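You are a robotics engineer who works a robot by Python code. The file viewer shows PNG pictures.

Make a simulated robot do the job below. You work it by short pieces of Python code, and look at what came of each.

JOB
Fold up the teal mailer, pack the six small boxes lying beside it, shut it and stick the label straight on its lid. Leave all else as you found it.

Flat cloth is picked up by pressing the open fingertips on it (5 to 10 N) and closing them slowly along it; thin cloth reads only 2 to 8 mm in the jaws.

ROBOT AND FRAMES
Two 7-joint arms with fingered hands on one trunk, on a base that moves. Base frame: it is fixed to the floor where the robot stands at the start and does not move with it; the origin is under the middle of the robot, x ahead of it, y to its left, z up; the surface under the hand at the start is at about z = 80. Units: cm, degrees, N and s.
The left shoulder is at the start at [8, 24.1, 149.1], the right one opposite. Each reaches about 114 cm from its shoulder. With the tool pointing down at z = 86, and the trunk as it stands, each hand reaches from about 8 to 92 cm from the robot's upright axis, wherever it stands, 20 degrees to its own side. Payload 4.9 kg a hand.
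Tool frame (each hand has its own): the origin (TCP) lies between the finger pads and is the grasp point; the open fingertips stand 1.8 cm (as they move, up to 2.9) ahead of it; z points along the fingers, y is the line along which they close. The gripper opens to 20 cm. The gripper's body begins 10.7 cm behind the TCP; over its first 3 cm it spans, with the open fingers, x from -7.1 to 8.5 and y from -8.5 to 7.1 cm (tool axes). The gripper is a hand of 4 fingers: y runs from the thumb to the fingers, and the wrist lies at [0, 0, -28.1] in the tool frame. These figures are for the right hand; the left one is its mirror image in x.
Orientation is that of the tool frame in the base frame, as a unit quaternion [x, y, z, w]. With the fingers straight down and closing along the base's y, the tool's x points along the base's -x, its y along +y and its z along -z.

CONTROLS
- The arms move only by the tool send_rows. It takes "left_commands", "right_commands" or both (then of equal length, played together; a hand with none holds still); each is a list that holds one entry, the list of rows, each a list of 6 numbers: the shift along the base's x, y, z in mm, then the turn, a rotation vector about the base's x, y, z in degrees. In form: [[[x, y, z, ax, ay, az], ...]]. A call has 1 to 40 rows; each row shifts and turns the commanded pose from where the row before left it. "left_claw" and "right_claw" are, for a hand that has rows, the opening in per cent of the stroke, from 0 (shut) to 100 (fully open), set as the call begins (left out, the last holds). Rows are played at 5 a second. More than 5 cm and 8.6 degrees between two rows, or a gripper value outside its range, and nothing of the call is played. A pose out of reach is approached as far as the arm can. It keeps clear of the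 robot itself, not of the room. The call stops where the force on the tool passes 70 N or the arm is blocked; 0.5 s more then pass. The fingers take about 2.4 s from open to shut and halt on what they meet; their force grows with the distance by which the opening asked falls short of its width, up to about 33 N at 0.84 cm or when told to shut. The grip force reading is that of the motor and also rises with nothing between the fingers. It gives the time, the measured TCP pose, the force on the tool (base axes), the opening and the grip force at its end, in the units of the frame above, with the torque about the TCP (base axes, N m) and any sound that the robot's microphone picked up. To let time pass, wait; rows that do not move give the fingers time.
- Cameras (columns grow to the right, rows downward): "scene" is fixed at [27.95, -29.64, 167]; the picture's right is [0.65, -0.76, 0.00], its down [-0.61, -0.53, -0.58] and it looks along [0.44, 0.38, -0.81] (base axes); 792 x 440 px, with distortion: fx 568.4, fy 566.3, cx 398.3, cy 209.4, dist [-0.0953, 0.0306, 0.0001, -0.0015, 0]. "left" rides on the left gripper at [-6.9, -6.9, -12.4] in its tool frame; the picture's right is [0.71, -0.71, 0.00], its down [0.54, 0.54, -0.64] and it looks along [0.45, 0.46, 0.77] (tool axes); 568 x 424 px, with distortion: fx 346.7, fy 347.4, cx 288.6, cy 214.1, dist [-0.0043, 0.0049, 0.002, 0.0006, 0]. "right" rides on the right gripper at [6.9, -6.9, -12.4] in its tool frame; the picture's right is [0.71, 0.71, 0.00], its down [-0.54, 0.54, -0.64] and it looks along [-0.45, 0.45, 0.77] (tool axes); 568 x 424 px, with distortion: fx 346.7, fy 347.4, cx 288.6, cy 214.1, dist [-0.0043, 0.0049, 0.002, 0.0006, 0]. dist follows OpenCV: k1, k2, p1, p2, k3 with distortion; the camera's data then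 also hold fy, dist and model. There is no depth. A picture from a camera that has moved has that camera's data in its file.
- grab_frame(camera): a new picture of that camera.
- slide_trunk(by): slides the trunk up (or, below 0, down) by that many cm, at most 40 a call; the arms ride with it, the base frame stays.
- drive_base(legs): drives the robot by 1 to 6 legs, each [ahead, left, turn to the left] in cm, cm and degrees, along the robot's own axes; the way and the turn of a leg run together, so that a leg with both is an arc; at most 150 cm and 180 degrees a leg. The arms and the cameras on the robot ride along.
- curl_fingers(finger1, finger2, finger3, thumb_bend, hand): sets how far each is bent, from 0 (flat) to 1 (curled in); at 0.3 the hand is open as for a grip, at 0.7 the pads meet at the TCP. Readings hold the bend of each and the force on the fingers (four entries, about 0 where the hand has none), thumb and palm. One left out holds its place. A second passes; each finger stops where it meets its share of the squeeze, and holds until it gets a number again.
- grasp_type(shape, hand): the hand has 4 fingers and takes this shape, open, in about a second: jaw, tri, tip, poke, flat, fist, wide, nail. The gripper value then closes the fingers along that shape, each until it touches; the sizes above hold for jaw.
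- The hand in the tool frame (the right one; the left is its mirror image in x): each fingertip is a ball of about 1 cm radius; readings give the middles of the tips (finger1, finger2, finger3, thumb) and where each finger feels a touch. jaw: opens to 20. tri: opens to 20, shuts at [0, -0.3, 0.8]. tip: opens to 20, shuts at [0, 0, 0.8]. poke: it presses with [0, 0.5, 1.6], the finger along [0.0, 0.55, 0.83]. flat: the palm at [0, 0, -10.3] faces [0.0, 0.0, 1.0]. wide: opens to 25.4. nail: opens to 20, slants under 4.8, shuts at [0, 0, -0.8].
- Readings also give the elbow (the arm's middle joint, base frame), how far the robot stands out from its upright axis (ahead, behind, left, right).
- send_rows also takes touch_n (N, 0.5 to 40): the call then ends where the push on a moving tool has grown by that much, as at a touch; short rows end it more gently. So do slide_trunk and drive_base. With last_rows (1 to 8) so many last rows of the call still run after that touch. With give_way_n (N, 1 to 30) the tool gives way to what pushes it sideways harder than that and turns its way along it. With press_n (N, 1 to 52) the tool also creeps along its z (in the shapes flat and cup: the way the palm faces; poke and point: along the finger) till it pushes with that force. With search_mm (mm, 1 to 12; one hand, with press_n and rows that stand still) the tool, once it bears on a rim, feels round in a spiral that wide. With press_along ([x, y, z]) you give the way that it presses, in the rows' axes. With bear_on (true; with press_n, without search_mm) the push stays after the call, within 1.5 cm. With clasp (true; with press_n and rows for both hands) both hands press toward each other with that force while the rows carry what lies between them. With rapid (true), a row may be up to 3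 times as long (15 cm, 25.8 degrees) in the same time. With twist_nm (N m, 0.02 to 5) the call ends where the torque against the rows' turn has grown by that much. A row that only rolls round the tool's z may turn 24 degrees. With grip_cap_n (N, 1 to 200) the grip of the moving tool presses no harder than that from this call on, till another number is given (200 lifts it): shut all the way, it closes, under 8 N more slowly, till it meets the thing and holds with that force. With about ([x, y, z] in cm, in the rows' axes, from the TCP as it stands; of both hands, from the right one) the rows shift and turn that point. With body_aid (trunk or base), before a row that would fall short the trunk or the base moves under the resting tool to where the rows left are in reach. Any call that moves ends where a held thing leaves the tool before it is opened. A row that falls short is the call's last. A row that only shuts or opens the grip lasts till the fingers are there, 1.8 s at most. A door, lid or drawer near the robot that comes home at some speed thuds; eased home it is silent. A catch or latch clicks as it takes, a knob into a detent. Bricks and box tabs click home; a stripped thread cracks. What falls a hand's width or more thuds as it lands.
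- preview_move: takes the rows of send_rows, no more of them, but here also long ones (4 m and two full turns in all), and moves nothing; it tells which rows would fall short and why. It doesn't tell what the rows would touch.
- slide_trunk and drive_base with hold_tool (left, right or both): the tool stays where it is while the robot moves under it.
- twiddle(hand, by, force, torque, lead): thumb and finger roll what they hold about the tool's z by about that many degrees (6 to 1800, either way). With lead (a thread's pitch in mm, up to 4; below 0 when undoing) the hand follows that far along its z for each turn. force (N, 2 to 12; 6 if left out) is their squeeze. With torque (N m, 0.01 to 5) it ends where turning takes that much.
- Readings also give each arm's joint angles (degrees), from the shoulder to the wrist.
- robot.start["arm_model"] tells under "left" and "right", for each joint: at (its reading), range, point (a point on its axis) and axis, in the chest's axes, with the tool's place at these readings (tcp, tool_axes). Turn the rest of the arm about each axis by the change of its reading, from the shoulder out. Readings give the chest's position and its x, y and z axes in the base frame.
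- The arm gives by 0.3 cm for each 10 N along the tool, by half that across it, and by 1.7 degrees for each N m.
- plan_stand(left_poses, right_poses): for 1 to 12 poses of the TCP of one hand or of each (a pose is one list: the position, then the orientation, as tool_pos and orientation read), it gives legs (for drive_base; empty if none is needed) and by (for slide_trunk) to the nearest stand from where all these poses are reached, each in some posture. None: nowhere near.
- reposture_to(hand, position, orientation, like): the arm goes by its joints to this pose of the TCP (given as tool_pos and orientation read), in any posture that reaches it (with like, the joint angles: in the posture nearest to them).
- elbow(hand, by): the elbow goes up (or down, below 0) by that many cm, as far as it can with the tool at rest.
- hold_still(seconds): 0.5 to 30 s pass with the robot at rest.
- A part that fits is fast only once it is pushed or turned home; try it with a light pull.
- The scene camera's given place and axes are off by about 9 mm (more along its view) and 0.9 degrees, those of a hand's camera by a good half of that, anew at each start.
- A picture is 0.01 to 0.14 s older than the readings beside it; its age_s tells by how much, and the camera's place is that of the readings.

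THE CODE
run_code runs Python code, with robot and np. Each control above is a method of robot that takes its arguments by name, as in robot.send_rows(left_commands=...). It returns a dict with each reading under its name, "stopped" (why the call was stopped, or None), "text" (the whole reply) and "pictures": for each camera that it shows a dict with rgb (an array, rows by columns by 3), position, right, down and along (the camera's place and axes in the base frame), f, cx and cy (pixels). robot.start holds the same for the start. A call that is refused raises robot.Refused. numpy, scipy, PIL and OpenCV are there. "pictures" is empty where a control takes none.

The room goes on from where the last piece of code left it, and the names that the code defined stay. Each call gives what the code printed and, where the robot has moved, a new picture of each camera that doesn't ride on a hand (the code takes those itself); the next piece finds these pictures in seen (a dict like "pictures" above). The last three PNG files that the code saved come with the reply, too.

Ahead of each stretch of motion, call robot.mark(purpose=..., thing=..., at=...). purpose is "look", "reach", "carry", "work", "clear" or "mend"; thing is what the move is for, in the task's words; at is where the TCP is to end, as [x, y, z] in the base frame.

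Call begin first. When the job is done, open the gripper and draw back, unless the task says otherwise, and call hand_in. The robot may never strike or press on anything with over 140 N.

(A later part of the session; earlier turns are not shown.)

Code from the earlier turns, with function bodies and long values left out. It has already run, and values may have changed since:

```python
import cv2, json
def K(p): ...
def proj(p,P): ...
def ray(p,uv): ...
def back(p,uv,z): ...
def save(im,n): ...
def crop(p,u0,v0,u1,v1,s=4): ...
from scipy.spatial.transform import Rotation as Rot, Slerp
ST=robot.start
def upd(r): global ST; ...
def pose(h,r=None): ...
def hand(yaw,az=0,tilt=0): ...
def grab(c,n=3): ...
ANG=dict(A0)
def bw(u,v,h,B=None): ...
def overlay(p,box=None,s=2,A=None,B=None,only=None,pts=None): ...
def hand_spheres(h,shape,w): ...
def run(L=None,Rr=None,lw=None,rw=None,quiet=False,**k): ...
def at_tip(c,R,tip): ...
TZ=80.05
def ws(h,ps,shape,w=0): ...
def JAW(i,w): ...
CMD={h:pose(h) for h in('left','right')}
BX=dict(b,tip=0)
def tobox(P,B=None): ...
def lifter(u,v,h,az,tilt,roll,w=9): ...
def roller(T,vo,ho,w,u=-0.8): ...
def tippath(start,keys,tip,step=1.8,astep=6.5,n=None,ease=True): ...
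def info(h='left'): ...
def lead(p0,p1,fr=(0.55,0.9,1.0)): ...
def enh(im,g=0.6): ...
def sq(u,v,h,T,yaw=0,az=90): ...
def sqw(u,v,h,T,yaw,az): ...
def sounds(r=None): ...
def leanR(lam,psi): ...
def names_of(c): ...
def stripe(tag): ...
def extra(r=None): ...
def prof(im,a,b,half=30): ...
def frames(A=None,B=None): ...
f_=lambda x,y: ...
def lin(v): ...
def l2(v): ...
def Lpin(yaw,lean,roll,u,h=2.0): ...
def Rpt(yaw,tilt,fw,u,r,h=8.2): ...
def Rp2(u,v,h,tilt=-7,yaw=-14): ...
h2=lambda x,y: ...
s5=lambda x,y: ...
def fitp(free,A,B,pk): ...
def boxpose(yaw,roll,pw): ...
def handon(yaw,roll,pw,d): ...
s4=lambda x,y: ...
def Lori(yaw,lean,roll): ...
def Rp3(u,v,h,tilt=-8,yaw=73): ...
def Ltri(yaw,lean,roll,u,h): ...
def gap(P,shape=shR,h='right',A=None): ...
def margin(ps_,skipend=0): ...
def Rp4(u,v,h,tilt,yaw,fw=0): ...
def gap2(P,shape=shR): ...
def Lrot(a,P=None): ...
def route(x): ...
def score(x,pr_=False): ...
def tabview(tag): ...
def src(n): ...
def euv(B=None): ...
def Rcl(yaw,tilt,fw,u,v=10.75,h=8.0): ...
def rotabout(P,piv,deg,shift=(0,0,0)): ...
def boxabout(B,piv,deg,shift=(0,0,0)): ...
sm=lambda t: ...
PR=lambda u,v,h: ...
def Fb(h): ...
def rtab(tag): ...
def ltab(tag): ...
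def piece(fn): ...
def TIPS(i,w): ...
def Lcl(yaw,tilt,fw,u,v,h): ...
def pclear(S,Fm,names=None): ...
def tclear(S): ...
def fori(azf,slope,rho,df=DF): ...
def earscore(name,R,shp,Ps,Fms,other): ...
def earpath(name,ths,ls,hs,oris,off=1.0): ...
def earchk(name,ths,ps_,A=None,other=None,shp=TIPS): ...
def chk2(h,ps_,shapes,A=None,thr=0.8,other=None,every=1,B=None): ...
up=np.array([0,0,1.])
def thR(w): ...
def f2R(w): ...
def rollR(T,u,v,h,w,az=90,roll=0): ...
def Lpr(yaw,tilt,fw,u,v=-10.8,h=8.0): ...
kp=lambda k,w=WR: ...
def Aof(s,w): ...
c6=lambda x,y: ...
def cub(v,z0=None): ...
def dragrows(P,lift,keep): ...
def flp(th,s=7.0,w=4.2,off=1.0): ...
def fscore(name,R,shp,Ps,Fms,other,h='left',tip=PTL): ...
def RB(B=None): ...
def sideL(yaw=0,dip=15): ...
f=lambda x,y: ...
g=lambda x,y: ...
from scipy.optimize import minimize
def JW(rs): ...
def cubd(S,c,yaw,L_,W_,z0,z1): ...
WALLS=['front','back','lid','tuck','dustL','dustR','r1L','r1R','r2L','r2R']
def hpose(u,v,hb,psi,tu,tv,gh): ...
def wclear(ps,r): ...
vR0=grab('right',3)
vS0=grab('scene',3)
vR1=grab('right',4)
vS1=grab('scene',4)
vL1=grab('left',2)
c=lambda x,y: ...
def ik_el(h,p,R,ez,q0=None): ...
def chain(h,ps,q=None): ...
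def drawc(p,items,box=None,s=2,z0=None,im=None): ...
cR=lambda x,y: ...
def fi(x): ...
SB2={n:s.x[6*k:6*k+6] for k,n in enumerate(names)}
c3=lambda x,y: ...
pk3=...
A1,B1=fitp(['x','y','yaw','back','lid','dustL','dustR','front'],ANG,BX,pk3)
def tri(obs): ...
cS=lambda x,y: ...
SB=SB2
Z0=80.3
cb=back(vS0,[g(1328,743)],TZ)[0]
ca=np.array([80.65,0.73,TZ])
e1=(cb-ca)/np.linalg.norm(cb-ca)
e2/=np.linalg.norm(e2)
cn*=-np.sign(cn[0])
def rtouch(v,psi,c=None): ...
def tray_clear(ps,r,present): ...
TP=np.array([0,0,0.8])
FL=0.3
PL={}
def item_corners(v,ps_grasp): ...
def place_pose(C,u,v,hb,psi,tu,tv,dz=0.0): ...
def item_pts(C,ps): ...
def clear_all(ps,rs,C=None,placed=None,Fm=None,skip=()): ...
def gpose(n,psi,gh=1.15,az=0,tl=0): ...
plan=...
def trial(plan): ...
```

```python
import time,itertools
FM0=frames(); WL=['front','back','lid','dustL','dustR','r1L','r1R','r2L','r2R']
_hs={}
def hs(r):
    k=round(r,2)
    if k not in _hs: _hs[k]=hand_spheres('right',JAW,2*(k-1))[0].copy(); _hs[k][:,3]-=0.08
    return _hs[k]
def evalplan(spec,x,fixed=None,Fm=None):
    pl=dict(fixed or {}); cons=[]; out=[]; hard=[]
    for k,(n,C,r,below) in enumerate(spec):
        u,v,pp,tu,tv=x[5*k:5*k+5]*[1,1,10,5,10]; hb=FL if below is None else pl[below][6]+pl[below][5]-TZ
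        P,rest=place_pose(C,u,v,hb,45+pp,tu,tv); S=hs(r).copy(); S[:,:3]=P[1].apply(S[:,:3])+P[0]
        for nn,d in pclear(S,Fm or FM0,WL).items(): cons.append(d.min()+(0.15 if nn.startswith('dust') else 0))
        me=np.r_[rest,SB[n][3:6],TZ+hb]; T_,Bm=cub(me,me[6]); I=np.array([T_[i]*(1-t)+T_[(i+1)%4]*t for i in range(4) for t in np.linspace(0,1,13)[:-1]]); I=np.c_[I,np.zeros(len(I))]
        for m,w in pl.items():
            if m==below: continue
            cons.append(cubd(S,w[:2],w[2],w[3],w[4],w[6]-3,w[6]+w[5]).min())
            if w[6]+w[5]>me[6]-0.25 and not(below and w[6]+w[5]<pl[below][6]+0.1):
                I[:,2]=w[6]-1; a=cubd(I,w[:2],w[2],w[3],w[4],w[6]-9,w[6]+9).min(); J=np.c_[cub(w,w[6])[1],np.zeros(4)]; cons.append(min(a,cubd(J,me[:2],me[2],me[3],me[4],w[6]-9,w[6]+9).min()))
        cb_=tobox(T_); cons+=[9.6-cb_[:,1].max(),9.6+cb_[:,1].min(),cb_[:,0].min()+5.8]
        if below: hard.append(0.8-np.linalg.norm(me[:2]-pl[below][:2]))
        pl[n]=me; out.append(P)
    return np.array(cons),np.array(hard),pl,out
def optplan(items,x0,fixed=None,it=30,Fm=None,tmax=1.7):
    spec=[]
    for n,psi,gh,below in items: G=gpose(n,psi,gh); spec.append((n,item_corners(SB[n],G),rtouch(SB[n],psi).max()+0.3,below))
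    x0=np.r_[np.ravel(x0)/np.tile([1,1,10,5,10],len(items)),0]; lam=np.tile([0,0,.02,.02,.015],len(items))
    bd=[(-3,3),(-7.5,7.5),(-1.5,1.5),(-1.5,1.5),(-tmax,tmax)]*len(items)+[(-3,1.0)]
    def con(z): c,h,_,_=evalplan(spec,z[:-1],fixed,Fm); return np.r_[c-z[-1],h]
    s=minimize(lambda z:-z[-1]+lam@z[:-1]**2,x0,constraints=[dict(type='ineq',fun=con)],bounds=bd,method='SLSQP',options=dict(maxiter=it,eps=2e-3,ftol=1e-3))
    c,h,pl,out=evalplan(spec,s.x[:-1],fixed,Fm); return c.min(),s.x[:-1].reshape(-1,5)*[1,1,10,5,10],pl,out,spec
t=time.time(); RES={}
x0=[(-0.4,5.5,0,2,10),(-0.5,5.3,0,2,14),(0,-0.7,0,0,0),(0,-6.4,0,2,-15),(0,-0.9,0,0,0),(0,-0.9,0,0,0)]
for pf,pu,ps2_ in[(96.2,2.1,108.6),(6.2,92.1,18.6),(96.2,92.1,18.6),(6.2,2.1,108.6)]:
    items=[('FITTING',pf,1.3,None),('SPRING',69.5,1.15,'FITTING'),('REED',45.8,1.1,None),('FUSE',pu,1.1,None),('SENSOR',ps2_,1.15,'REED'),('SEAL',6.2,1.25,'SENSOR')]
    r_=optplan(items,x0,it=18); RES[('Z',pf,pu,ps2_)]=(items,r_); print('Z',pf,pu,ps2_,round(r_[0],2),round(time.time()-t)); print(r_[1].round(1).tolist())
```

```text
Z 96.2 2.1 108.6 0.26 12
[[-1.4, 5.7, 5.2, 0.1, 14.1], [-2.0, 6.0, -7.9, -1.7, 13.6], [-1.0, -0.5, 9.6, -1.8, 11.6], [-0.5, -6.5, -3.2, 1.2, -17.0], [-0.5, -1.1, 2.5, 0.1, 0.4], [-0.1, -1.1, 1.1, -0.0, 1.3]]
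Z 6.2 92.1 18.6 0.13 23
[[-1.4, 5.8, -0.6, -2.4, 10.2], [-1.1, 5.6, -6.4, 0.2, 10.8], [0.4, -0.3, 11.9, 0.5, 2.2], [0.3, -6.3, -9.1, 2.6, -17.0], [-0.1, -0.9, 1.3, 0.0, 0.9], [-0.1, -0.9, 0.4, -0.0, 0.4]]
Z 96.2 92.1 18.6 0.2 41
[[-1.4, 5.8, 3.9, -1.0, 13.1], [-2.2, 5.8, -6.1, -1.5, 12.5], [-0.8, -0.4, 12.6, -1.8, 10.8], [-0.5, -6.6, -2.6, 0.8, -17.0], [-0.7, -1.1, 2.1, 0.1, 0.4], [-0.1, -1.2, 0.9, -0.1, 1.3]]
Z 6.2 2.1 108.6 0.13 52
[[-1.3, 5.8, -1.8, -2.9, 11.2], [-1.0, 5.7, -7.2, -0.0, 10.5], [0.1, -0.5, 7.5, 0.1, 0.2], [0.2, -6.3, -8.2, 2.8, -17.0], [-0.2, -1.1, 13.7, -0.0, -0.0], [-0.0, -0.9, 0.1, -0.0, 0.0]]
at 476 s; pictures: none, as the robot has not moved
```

```python
t=time.time()
def tryit(name,items,x0,it=22):
    r_=optplan(items,x0,it=it); RES[name]=(items,r_); print(name,round(r_[0],2),round(time.time()-t)); print('   ',r_[1].round(1).tolist())
Lp_,Rp_,M_=(-0.5,5.7,0,0,12),(-0.5,-5.7,0,0,-12),(-0.3,0,0,0,0)
tryit('X',[('SEAL',6.2,1.25,None),('SPRING',69.5,1.15,'SEAL'),('FITTING',96.2,1.3,None),('FUSE',-37.9,1.1,None),('REED',-9.2,1.1,'FUSE'),('SENSOR',63.6,1.15,'REED')],[Lp_,Lp_,Rp_,M_,M_,M_])
tryit('Xb',[('SEAL',6.2,1.25,None),('SPRING',69.5,1.15,'SEAL'),('FITTING',6.2,1.3,None),('FUSE',-37.9,1.1,None),('REED',-9.2,1.1,'FUSE'),('SENSOR',63.6,1.15,'REED')],[Lp_,Lp_,Rp_,M_,M_,M_])
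tryit('X2',[('SEAL',6.2,1.25,None),('FITTING',6.2,1.3,'SEAL'),('SPRING',69.5,1.15,None),('FUSE',-37.9,1.1,None),('REED',-9.2,1.1,'FUSE'),('SENSOR',63.6,1.15,'REED')],[Lp_,Lp_,Rp_,M_,M_,M_])
tryit('V',[('FITTING',96.2,1.3,None),('REED',45.8,1.1,'FITTING'),('FUSE',2.1,1.1,None),('SENSOR',63.6,1.15,None),('SEAL',6.2,1.25,'SENSOR'),('SPRING',69.5,1.15,'SEAL')],[Lp_,Lp_,(-.5,-6.3,0,0,-15),(0,-.5,0,0,0),(0,-.8,0,0,0),(0,-.8,0,0,0)])
```

```text
X 0.41 25
    [[-0.4, 5.7, -4.0, -0.1, 13.2], [-0.4, 5.8, -4.7, -0.1, 14.4], [-0.3, -5.6, 7.3, -0.3, -12.8], [-0.7, 0.1, -0.2, -0.6, -2.3], [-0.8, 0.1, -1.1, 0.0, -0.0], [-0.3, -0.0, 0.2, -0.0, 0.1]]
Xb 0.39 36
    [[-0.4, 5.7, -4.0, 0.2, 13.2], [-0.4, 5.7, -5.0, -0.1, 13.4], [-1.1, -5.6, -4.0, 1.0, -13.0], [-0.6, 0.2, 0.7, -0.2, 0.5], [-0.6, 0.2, 1.6, 0.1, 0.1], [-0.3, 0.0, -0.0, -0.0, -0.0]]
X2 0.43 46
    [[-0.5, 5.5, -2.2, 0.5, 11.5], [-0.2, 5.6, -5.2, -0.1, 13.3], [-1.0, -5.8, -1.3, 0.7, -12.5], [-0.5, -0.2, 0.8, -0.1, 2.3], [-0.5, -0.2, 1.1, -0.0, 2.4], [-0.5, -0.2, 1.1, 0.1, 0.4]]
V 0.67 64
    [[-0.6, 5.2, -3.8, -3.1, 12.8], [-0.9, 5.3, -2.1, -0.1, 16.3], [0.7, -6.2, 5.8, -0.8, -16.4], [0.2, -1.0, 1.8, -0.3, 0.4], [0.3, -1.8, -3.5, 0.5, 1.5], [0.4, -1.6, 0.3, 0.0, 0.2]]
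at 476 s; pictures: none, as the robot has not moved
```

```python
def tpath(start,keys,step=3.0,astep=7,n=None): return tippath(start,keys,TP,step=step,astep=astep,n=n)
def mclear(ps,r,C,placed,Fm,skip=None,cap=1.3):
    S=hs(r).copy(); S[:,:3]=ps[1].apply(S[:,:3])+ps[0]; c=[d.min()+(0.15 if nn.startswith('dust') else 0) for nn,d in pclear(S,Fm,WL+['tuck']).items()]
    for m,w in placed.items():
        if m!=skip: c.append(cubd(S,w[:2],w[2],w[3],w[4],w[6]-3,w[6]+w[5]).min())
    if C is not None:
        I=item_pts(C,ps); c+=[d.min() for d in pclear(I,Fm,['front','back','r1R','r2R','r1L','r2L','dustR','dustL']).values()]
        for m,w in placed.items():
            if m!=skip: c.append(cubd(I,w[:2],w[2],w[3],w[4],w[6]-3,w[6]+w[5]).min())
    return np.array(c)
def entry(P,r,C,below=None):
    "via poses from outside the right front corner down to P"
    Fm=frames(); c=tobox(P[0]+P[1].apply(TP)); R0=hand(45+BX['yaw']); sl=Slerp([0,1],Rot.concatenate([R0,P[1]])); keys=[]; prevv=c.copy()
    top=max(9.2,c[2]+3.2)
    for k,(h,fr) in enumerate([(c[2]+1.6,1),(0.5*(c[2]+1.6+top)+0.3,0.85),(top,0.55)]):
        mk=lambda x:at_tip(bw(x[0],x[1],h),sl(fr),TP); want=[0.75,1.0,1.2][k]
        pull=prevv[:2]+np.array([[0,0],[-0.2,-0.3],[-1.0,-1.0]][k])
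        s=minimize(lambda x:0.05*np.sum((x-pull)**2)+np.sum(np.maximum(want-mclear(mk(x),r,C,PL,Fm,below),0)**2)*4,prevv[:2],method='Nelder-Mead',options=dict(xatol=.03,fatol=1e-3,initial_simplex=prevv[:2]+np.array([[0,0],[-.4,0],[0,-.4*np.sign(c[1]+1e-3)]])))
        keys.append(mk(s.x)); prevv=np.r_[s.x,h]
    keys.append(at_tip(bw(-5.8,min(-7.5,prevv[1]-3),top+1.0),sl(0.2),TP)); keys.append(at_tip(bw(-6.0,-15,top+0.8),R0,TP))
    return keys[::-1]+[P]
def audit(ps,r,C,below=None,thr=0.7):
    Fm=frames(); dense=[]
    for a,b in zip(ps[:-1],ps[1:]): dense+=lead(a,b,(0.5,1.0))
    o=[(k//2,round(float(mclear(s,r,C,PL,Fm,below).min()),2)) for k,s in enumerate(dense)]; print('  rows',len(ps),'tight',[x for x in o if x[1]<thr])
def elbows(h,ps):
    c_=chain(h,ps); print('  elbow min y',round(min(x[2][1] for x in c_),1),'q6',round(min(x[0][5] for x in c_)),'ik',round(max(x[1] for x in c_),2))
G=gpose('SEAL',6.2,1.22,51,4); C=item_corners(SB['SEAL'],G); P,rest=place_pose(C,-0.4,5.65,FL,41,0,13.2)
print(clear_all(P,3.92,C)); K=entry(P,3.92,C); print([tobox(k[0]+k[1].apply(TP)).round(1).tolist() for k in K])
car=tpath(G,[(G[0]+up*4+[-1,0.3,0],G[1])]+K,step=3.2); audit(car,3.92,C)
robot.mark(purpose='reach',thing='SEAL box (elbow off the wall first)',at=[round(float(x),1) for x in G[0]])
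r=upd(robot.elbow(hand='right',by=-15)); print(r['stopped'],r['right_elbow'],r['right_joint angles'],r['stands out'],pose('right')[0]-CMD['right'][0])
```

```text
{'dustL:f2.0': 0.2, 'r2L:f1.1': 0.26, 'r1L:f1.1': 0.29, 'front:f4.0': 0.49}
[[-6.0, -15.0, 10.0], [-5.8, -7.5, 10.2], [-1.5, 3.3, 9.2], [-0.5, 4.3, 6.7], [-0.3, 4.9, 3.7], [-0.4, 5.4, 2.1]]
  rows 19 tight [(16, 0.6), (17, 0.46), (17, 0.34)]
None [22.4, -30.3, 116.61] [71.0, 44.0, -92.6, 118.8, 47.3, -108.8, -4.0] [77.7, 30.0, 59.8, 61.0] [0.   0.04 0.02]
at 478 s; pictures: scene
```

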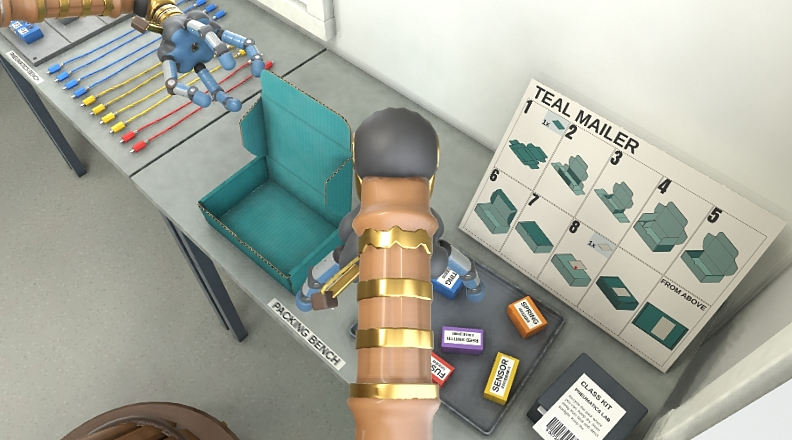

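```python
CMD['right']=pose('right')
pre=(G[0]+up*2.6,G[1]); rc=tpath(CMD['right'],[(G[0]+up*7+[-0.6,-0.6,0],Slerp([0,1],Rot.concatenate([CMD['right'][1],G[1]]))(0.8)),pre],step=2.4,astep=6); print(len(rc)); elbows('right',rc)
robot.mark(purpose='reach',thing='SEAL box',at=[round(float(x),1) for x in G[0]])
r=run(None,rc,rw=6.5,quiet=True); info('right'); print(ST['right_elbow'],pose('right')[0]-pre[0],ST['right_fingertips'])
vR=grab('right',3); save(drawc(vR,SB.values(),None,2),'a.png')
```

```text
10
  elbow min y -29.6 q6 -109 ik 0.0
481.1 stop None w 6.36 F [0.7, -0.8, 0.2] ff [0.0, 0.0, 0.0, 0.0, 0.1, 0.0] tips [[0.19, -21.17, 3.99], [4.63, -25.13, 3.93], [0.89, -29.52, 3.6], [-3.67, -25.79, 3.54]] | other [-0.2, 0.0, 0.4] [0.1, 0.0, 0.0, 0.1, 0.0, 0.0]
[21.94, -23.62, 111.88] [-0.22  0.06 -0.31] [[4.27, 0.01, 0.76], [-0.05, 4.1, 0.82], [-4.11, -0.01, 0.78], [-0.01, -4.24, 0.83]]
at 481 s; pictures: scene, a.png
```

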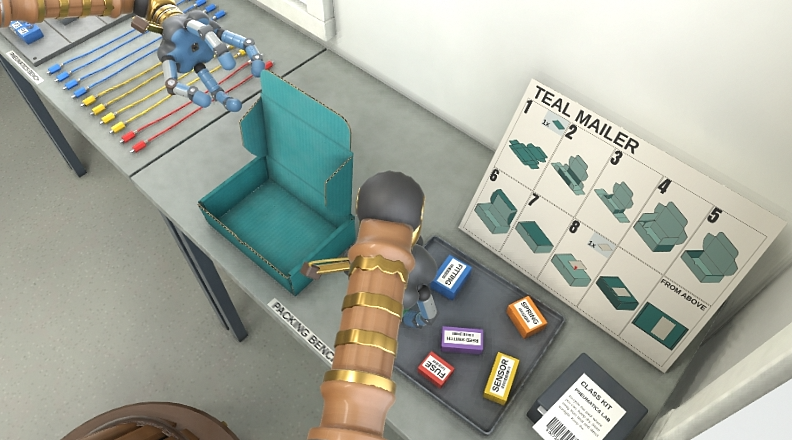

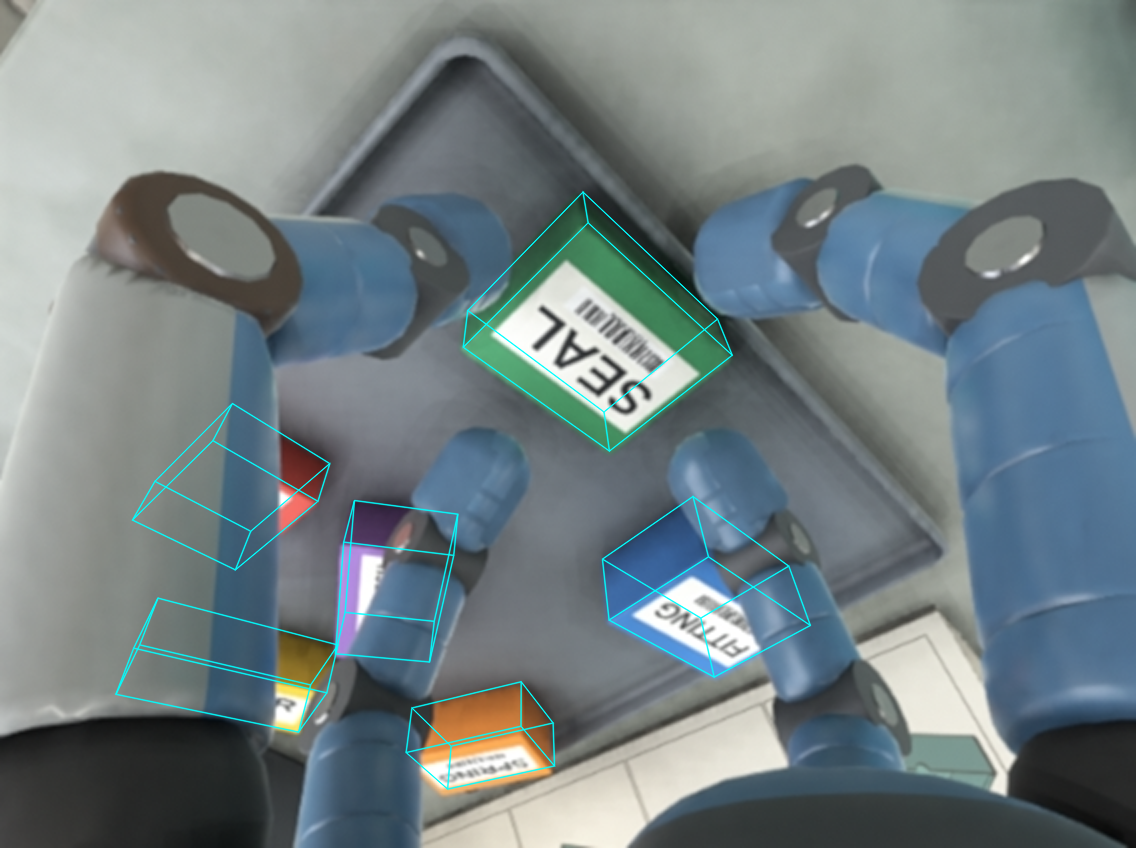

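```python
def errR(h='right'):
    p,R=pose(h); return p-CMD[h][0],R*CMD[h][1].inv()
def comp(ps,e): return [(p-e[0],e[1].inv()*R) for p,R in ps]
e=errR(); print(e[0],np.degrees(e[1].as_rotvec()))
run(None,comp(lead(pose('right'),G,(0.5,0.87,1.0)),e),quiet=True); info('right'); print(pose('right')[0]-G[0])
r=upd(robot.send_rows(right_commands=[[[0]*6]],right_claw=0,grip_cap_n=10)); info('right'); print(ST['right_fingertips'],ST['right_touch'],ST['right_grasp_force'])
vR=grab('right',3); save(drawc(vR,[SB['SEAL']],None,2),'a.png')
```

```text
[-0.22  0.06 -0.31] [-0.3   0.16 -0.2 ]
482.1 stop None w 6.38 F [-0.6, 1.0, 3.0] ff [0.1, 0.0, 0.1, 0.0, 2.4, 0.1] tips [[0.45, -21.29, 1.98], [4.95, -25.18, 1.91], [1.2, -29.64, 1.52], [-3.38, -25.93, 1.48]] | other [0.3, 1.1, 0.3] [0.1, 0.1, 0.1, 0.1, 0.0, 0.0]
[ 0.07 -0.05  0.27]
483.0 stop None w 5.06 F [-0.9, 0.8, 3.6] ff [0.8, 0.8, 0.5, 0.0, 3.7, 0.0] tips [[0.57, -21.82, 1.77], [4.51, -25.17, 1.91], [1.25, -28.69, 1.65], [-2.65, -25.86, 1.51]] | other [0.1, 0.5, -0.1] [0.1, 0.0, 0.1, 0.1, 0.0, 0.1]
[[3.69, 0.05, 0.92], [0.0, 3.67, 0.79], [-3.22, 0.1, 0.72], [-0.04, -3.53, 0.82]] [[2.95, -0.06, 1.25], [0.0, 2.83, 0.79], [-2.24, -0.02, 0.87], [-0.37, -3.48, 1.7]] 0.3
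at 483 s; pictures: scene, a.png
```

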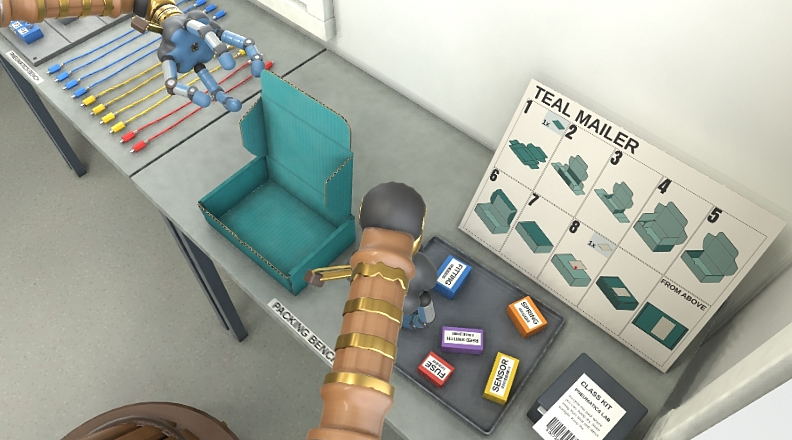

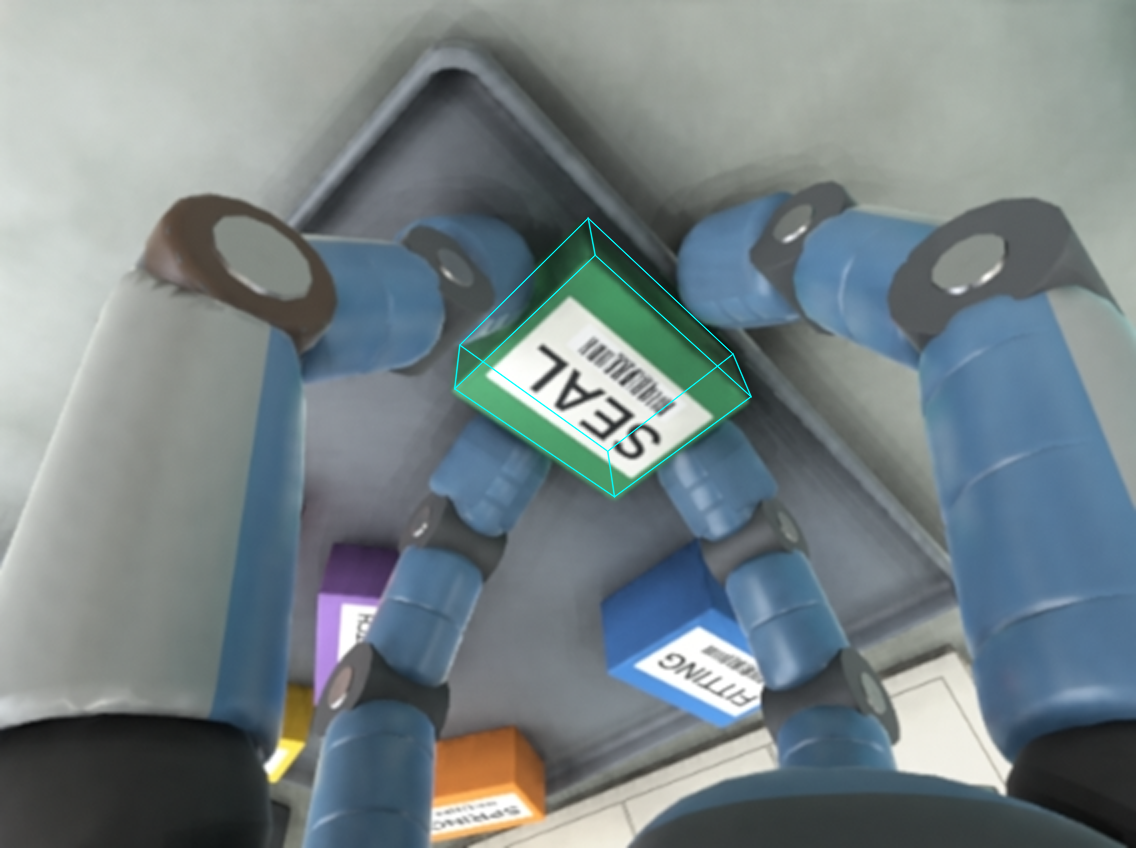

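```python
c0=CMD['right']; run(None,[(c0[0]+up*0.15,c0[1])]*3,quiet=True); info('right'); print(ST['right_fingertips'],ST['right_touch'],ST['right_grasp_force'])
vR=grab('right',3); save(drawc(vR,[SB['SEAL']],None,2),'a.png')
```

```text
483.9 stop None w 4.95 F [-0.5, 1.0, 1.9] ff [6.5, 8.1, 6.9, 0.1, 9.0, 0.1] tips [[0.46, -22.46, 2.09], [4.25, -25.34, 2.08], [1.01, -28.37, 1.85], [-2.57, -25.89, 1.66]] | other [0.2, 0.5, -0.1] [0.0, 0.0, 0.0, 0.0, 0.1, 0.0]
[[3.16, 0.01, 0.71], [-0.05, 3.52, 0.74], [-2.78, 0.02, 0.65], [0.01, -3.33, 0.81]] [[2.72, 0.02, 1.16], [0.01, 2.74, 0.71], [-1.98, -0.01, 0.69], [0.09, -2.68, 0.78]] 9.8
at 484 s; pictures: scene, a.png
```

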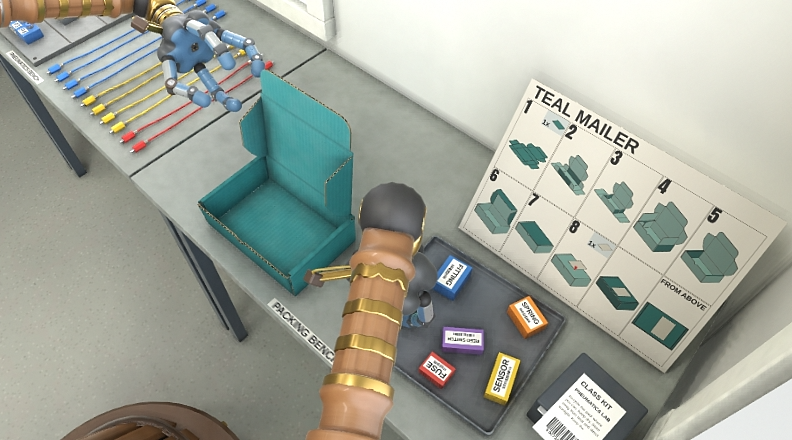

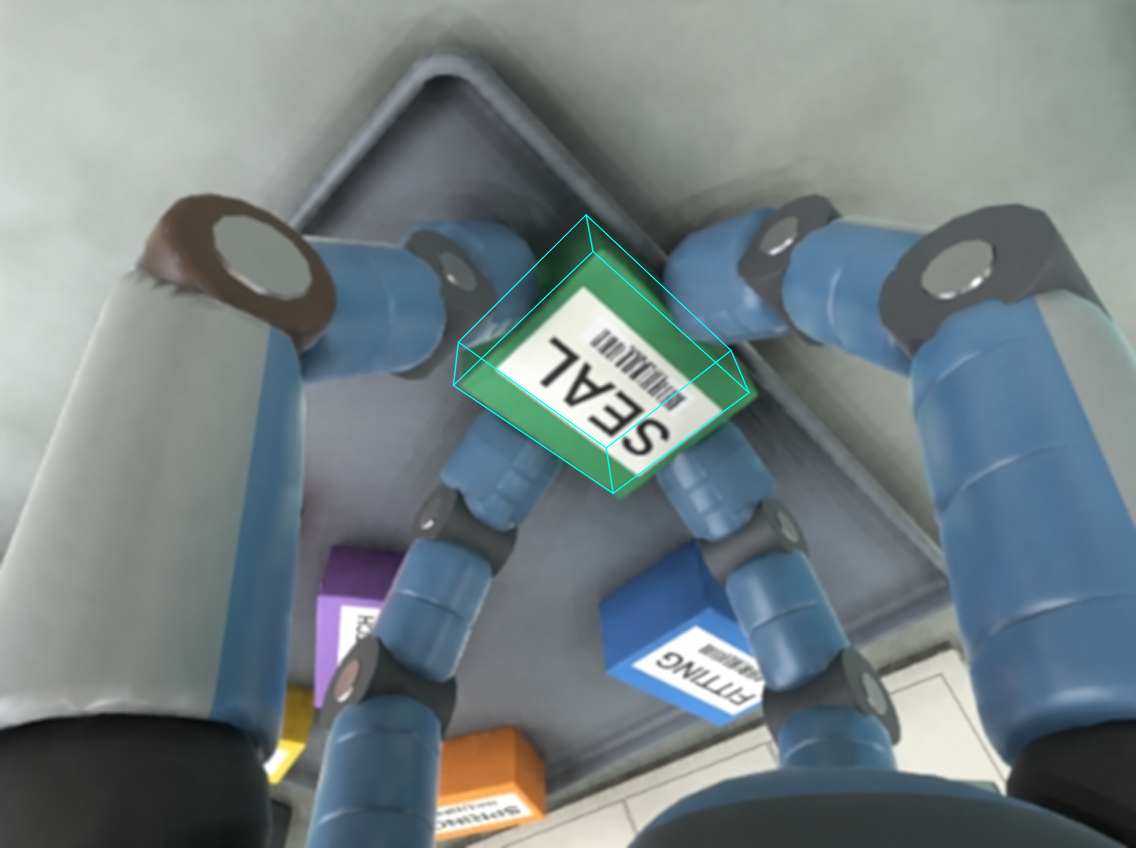

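```python
Gm=pose('right'); c0=CMD['right']
robot.mark(purpose='carry',thing='SEAL box',at=[round(float(x),1) for x in P[0]])
r=run(None,[(c0[0]+up*z+np.array([-0.12,0.1,0])*z,c0[1]) for z in(0.6,1.9,3.3,4.0)],quiet=True); info('right'); print(ST['right_fingertips'],ST['right_touch'])
vR=grab('right',3); vS=grab('scene',2)
def drawh(p,C,im=None,s=2):
    ps=pose('right'); W=ps[1].apply(C)+ps[0]; im=crop(p,0,0,568,424,s).copy() if im is None else im; a=proj(p,W); f=lambda uv:tuple((((uv+0.5)*s-0.5)*16).astype(int))
    for i in range(4):
        for x,y in((a[i],a[(i+1)%4]),(a[i],a[i+4]),(a[i+4],a[4+(i+1)%4])): cv2.line(im,f(x),f(y),(255,255,0),1,cv2.LINE_AA,4)
    return im
C=item_corners(SB['SEAL'],Gm)+[0.25,0,0]
save(drawh(vR,C,drawc(vR,[SB[n] for n in SB if n!='SEAL'],None,2)),'a.png'); save(drawc(vS,SB.values(),(370,230,580,440),4),'b.png')
```

```text
485.2 stop None w 4.99 F [0.2, 0.4, -0.1] ff [5.3, 10.0, 6.7, 0.1, 10.4, 0.0] tips [[0.11, -22.05, 6.21], [3.77, -24.97, 6.17], [0.54, -27.95, 5.75], [-2.95, -25.46, 5.67]] | other [0.6, 0.1, 0.3] [0.0, 0.0, 0.1, 0.1, 0.0, 0.0]
[[3.14, 0.05, 0.6], [-0.11, 3.42, 0.67], [-2.79, -0.08, 0.77], [0.01, -3.33, 0.81]] [[2.5, -0.02, 0.57], [-0.05, 2.7, 0.76], [-2.04, -0.01, 0.83], [0.01, -2.68, 0.81]]
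at 485 s; pictures: scene, a.png, b.png
```

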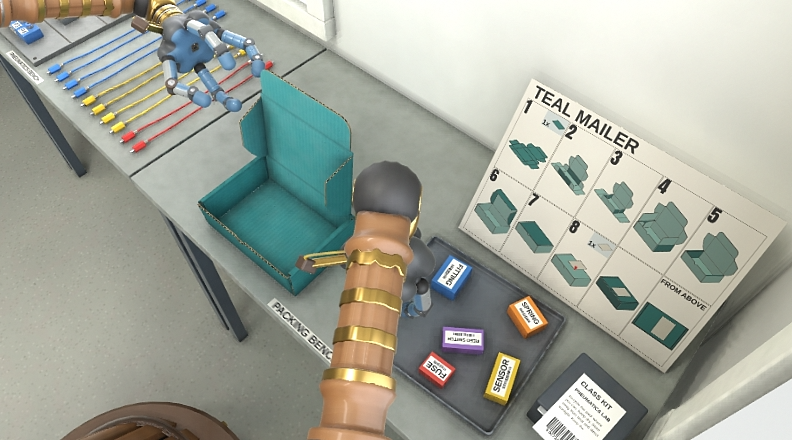

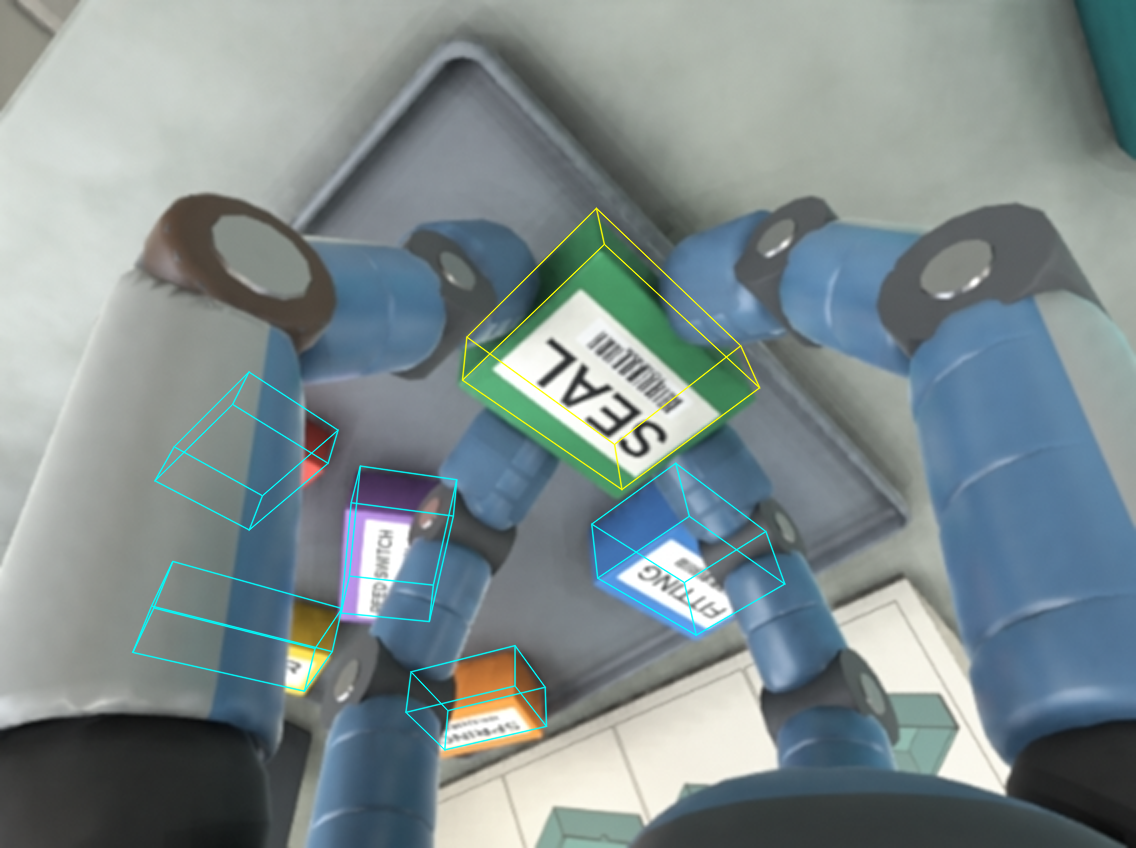

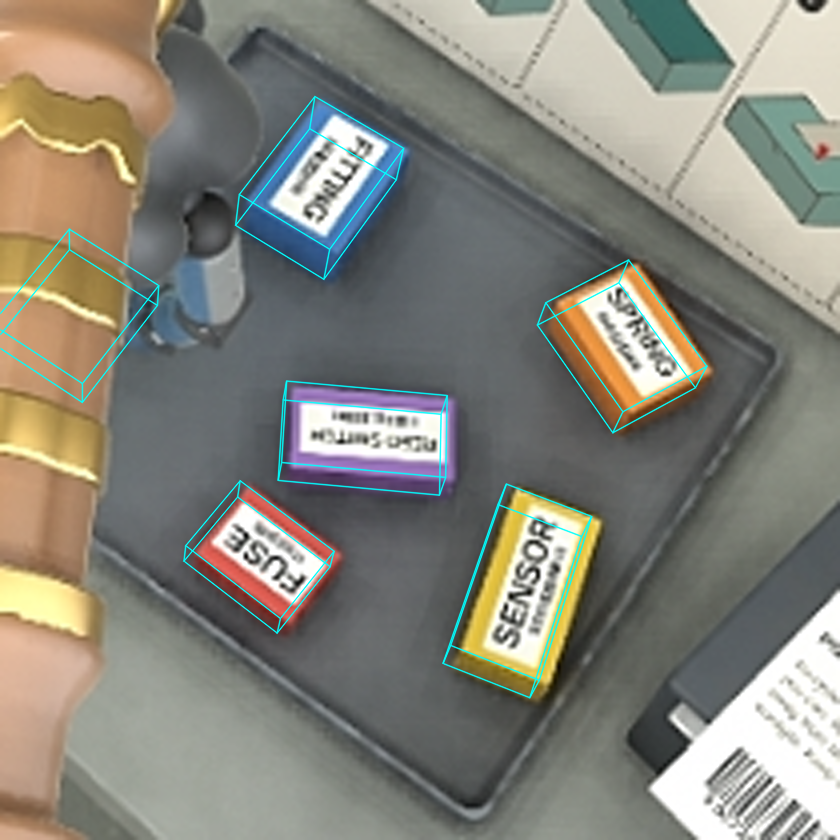

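```python
for n in SB:
    if n!='SEAL': SB[n][1]-=0.12
C=item_corners(SB['SEAL'],Gm)+[0.2,0.03,-0.08]
P,rest=place_pose(C,-0.4,5.65,FL+0.1,41,0,13.2); print(clear_all(P,3.95,C)); K=entry(P,3.95,C)
e=errR(); print(e[0],np.degrees(e[1].as_rotvec()))
cur=pose('right'); car=tpath(cur,K[:-1],step=3.0); audit([cur]+car,3.6,C); elbows('right',car)
r=run(None,comp(car,e),quiet=True); info('right'); print(ST['right_elbow'],pose('right')[0]-car[-1][0])
vR=grab('right',3); vS=grab('scene',2); vL=grab('left',2)
save(drawh(vR,C,overlay(vR,None,2)),'a.png'); save(overlay(vS,(170,40,380,310),4),'b.png')
```

```text
{'dustL:f2.0': 0.37, 'r2L:f1.1': 0.56, 'r1L:f1.1': 0.6, 'front:f4.0': 0.66}
[-0.15 -0.04 -0.07] [-0.34 -0.09 -0.  ]
  rows 18 tight []
  elbow min y -25.6 q6 -100 ik 0.0
489.1 stop None w 4.99 F [0.6, -1.3, 0.4] ff [2.7, 9.8, 7.5, 0.0, 10.4, 0.0] tips [[-2.31, 6.99, 4.68], [2.5, 6.74, 4.59], [1.63, 2.56, 3.48], [-2.66, 2.55, 3.44]] | other [0.7, 0.1, 0.5] [0.0, 0.0, 0.0, 0.0, 0.0, 0.1]
[32.84, -10.8, 112.51] [ 0.08 -0.21 -0.02]
at 489 s; pictures: scene, a.png, b.png
```

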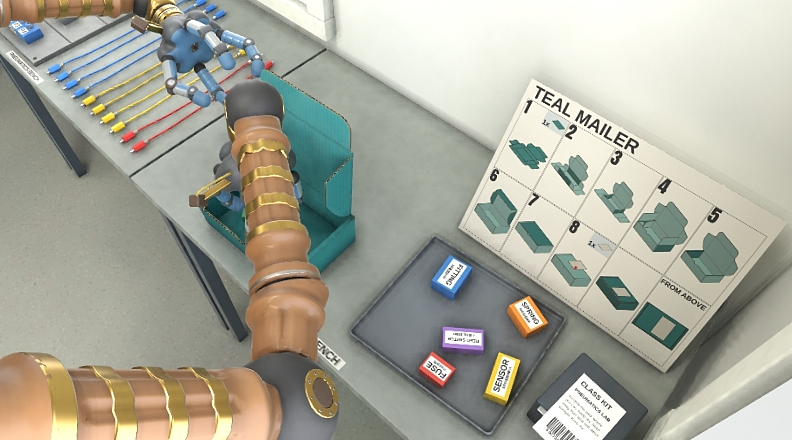

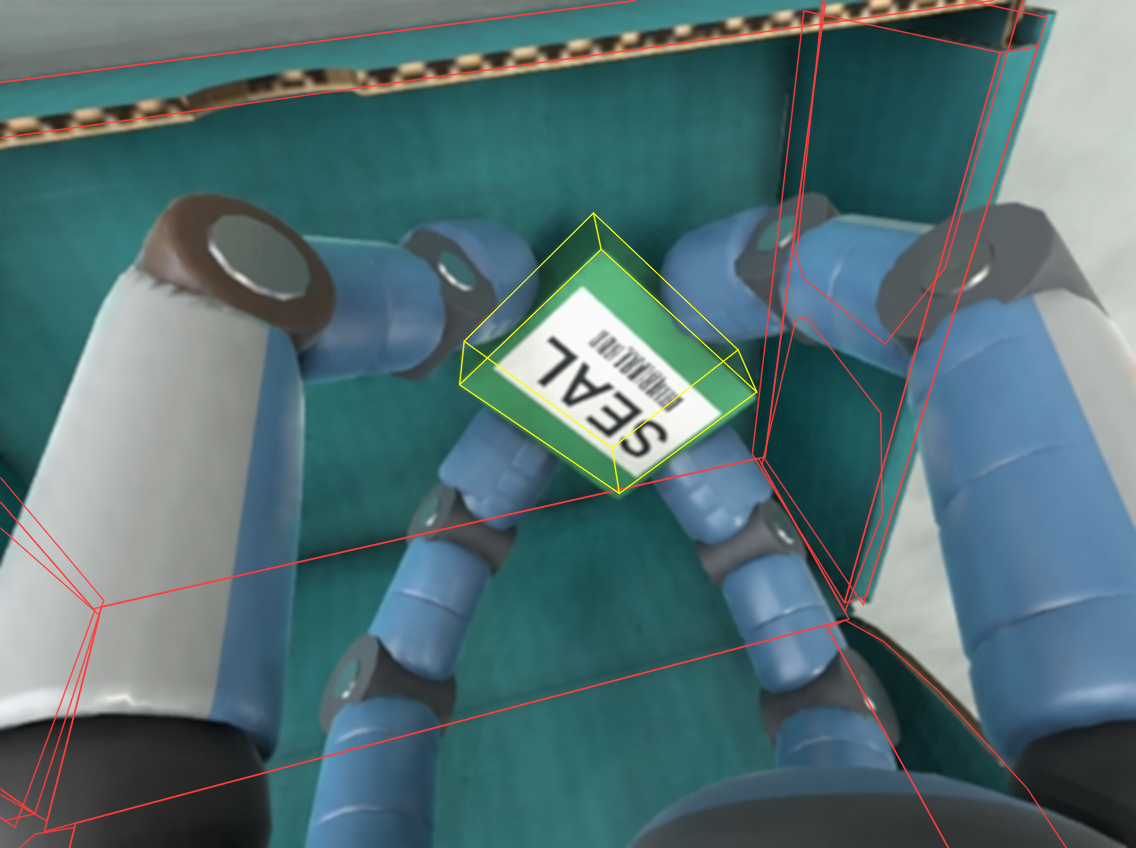

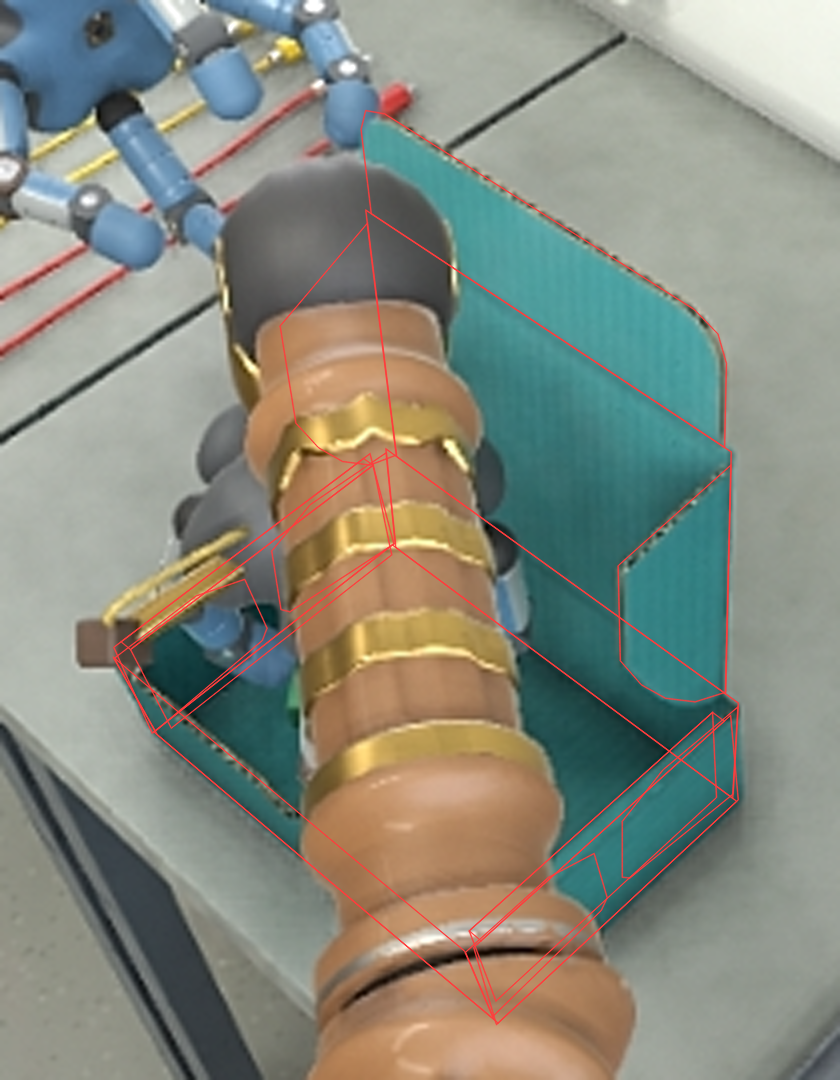

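```python
e=errR(); run(None,comp(lead(pose('right'),P,(0.5,0.87,1.0)),e),quiet=True); info('right'); print(pose('right')[0]-P[0])
if ST['right_wrist_force'][2]<6:
    robot.mark(purpose='clear',thing='SEAL box',at=[round(float(x),1) for x in P[0]])
    r=upd(robot.send_rows(right_commands=[[[0]*6]],right_claw=5.85*5)); info('right'); print(ST['right_fingertips'],ST['right_touch'])
PL['SEAL']=np.r_[rest,SB['SEAL'][3:6],TZ+FL]
vR=grab('right',3); save(drawc(vR,PL.values(),None,2,im=overlay(vR,None,2)),'a.png')
```

```text
490.2 stop None w 5.0 F [0.4, 0.3, -0.2] ff [2.7, 9.8, 7.4, 0.0, 10.6, 0.0] tips [[-2.5, 7.64, 3.12], [2.31, 7.36, 3.04], [1.41, 3.18, 1.96], [-2.88, 3.19, 1.91]] | other [0.0, -0.3, -0.1] [0.1, 0.1, 0.0, 0.0, 0.0, 0.1]
[-0.13  0.19  0.04]
491.5 stop None w 5.79 F [0.4, 0.4, -0.1] ff [0.0, 0.1, 0.0, 0.1, 0.0, 0.0] tips [[-2.83, 8.07, 3.14], [2.56, 7.68, 2.97], [2.11, 2.35, 1.73], [-3.28, 2.9, 1.89]] | other [0.6, 0.3, -0.4] [0.0, 0.0, 0.1, 0.0, 0.1, 0.1]
Traceback (most recent call last):
  File "code276", line 4, in <module>
    r=upd(robot.send_rows(right_commands=[[[0]*6]],right_claw=5.85*5)); info('right'); print(ST['right_fingertips'],ST['right_touch'])
                                                                                                                    ~~^^^^^^^^^^^^^^^
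KeyError: 'right_touch'
at 491 s; pictures: scene
```

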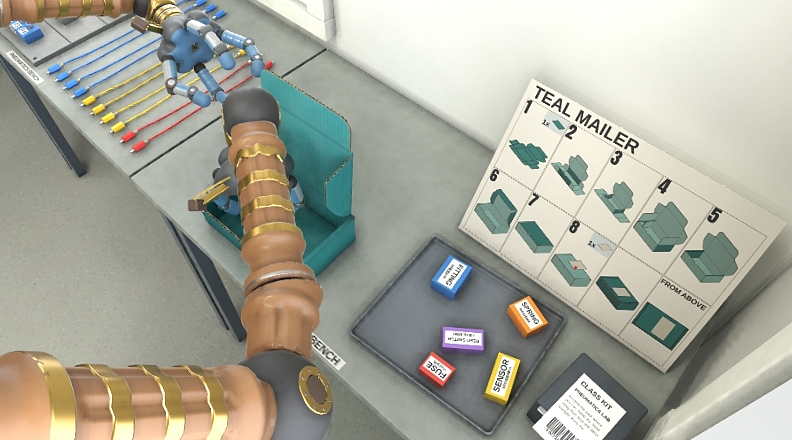

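```python
PL['SEAL']=np.r_[rest,SB['SEAL'][3:6],TZ+FL]
vR=grab('right',3); save(drawc(vR,PL.values(),None,2,im=overlay(vR,None,2)),'a.png'); save(drawc(vR,PL.values(),(200,80,420,280),4),'b.png')
```

```text
at 491 s; pictures: a.png, b.png
```

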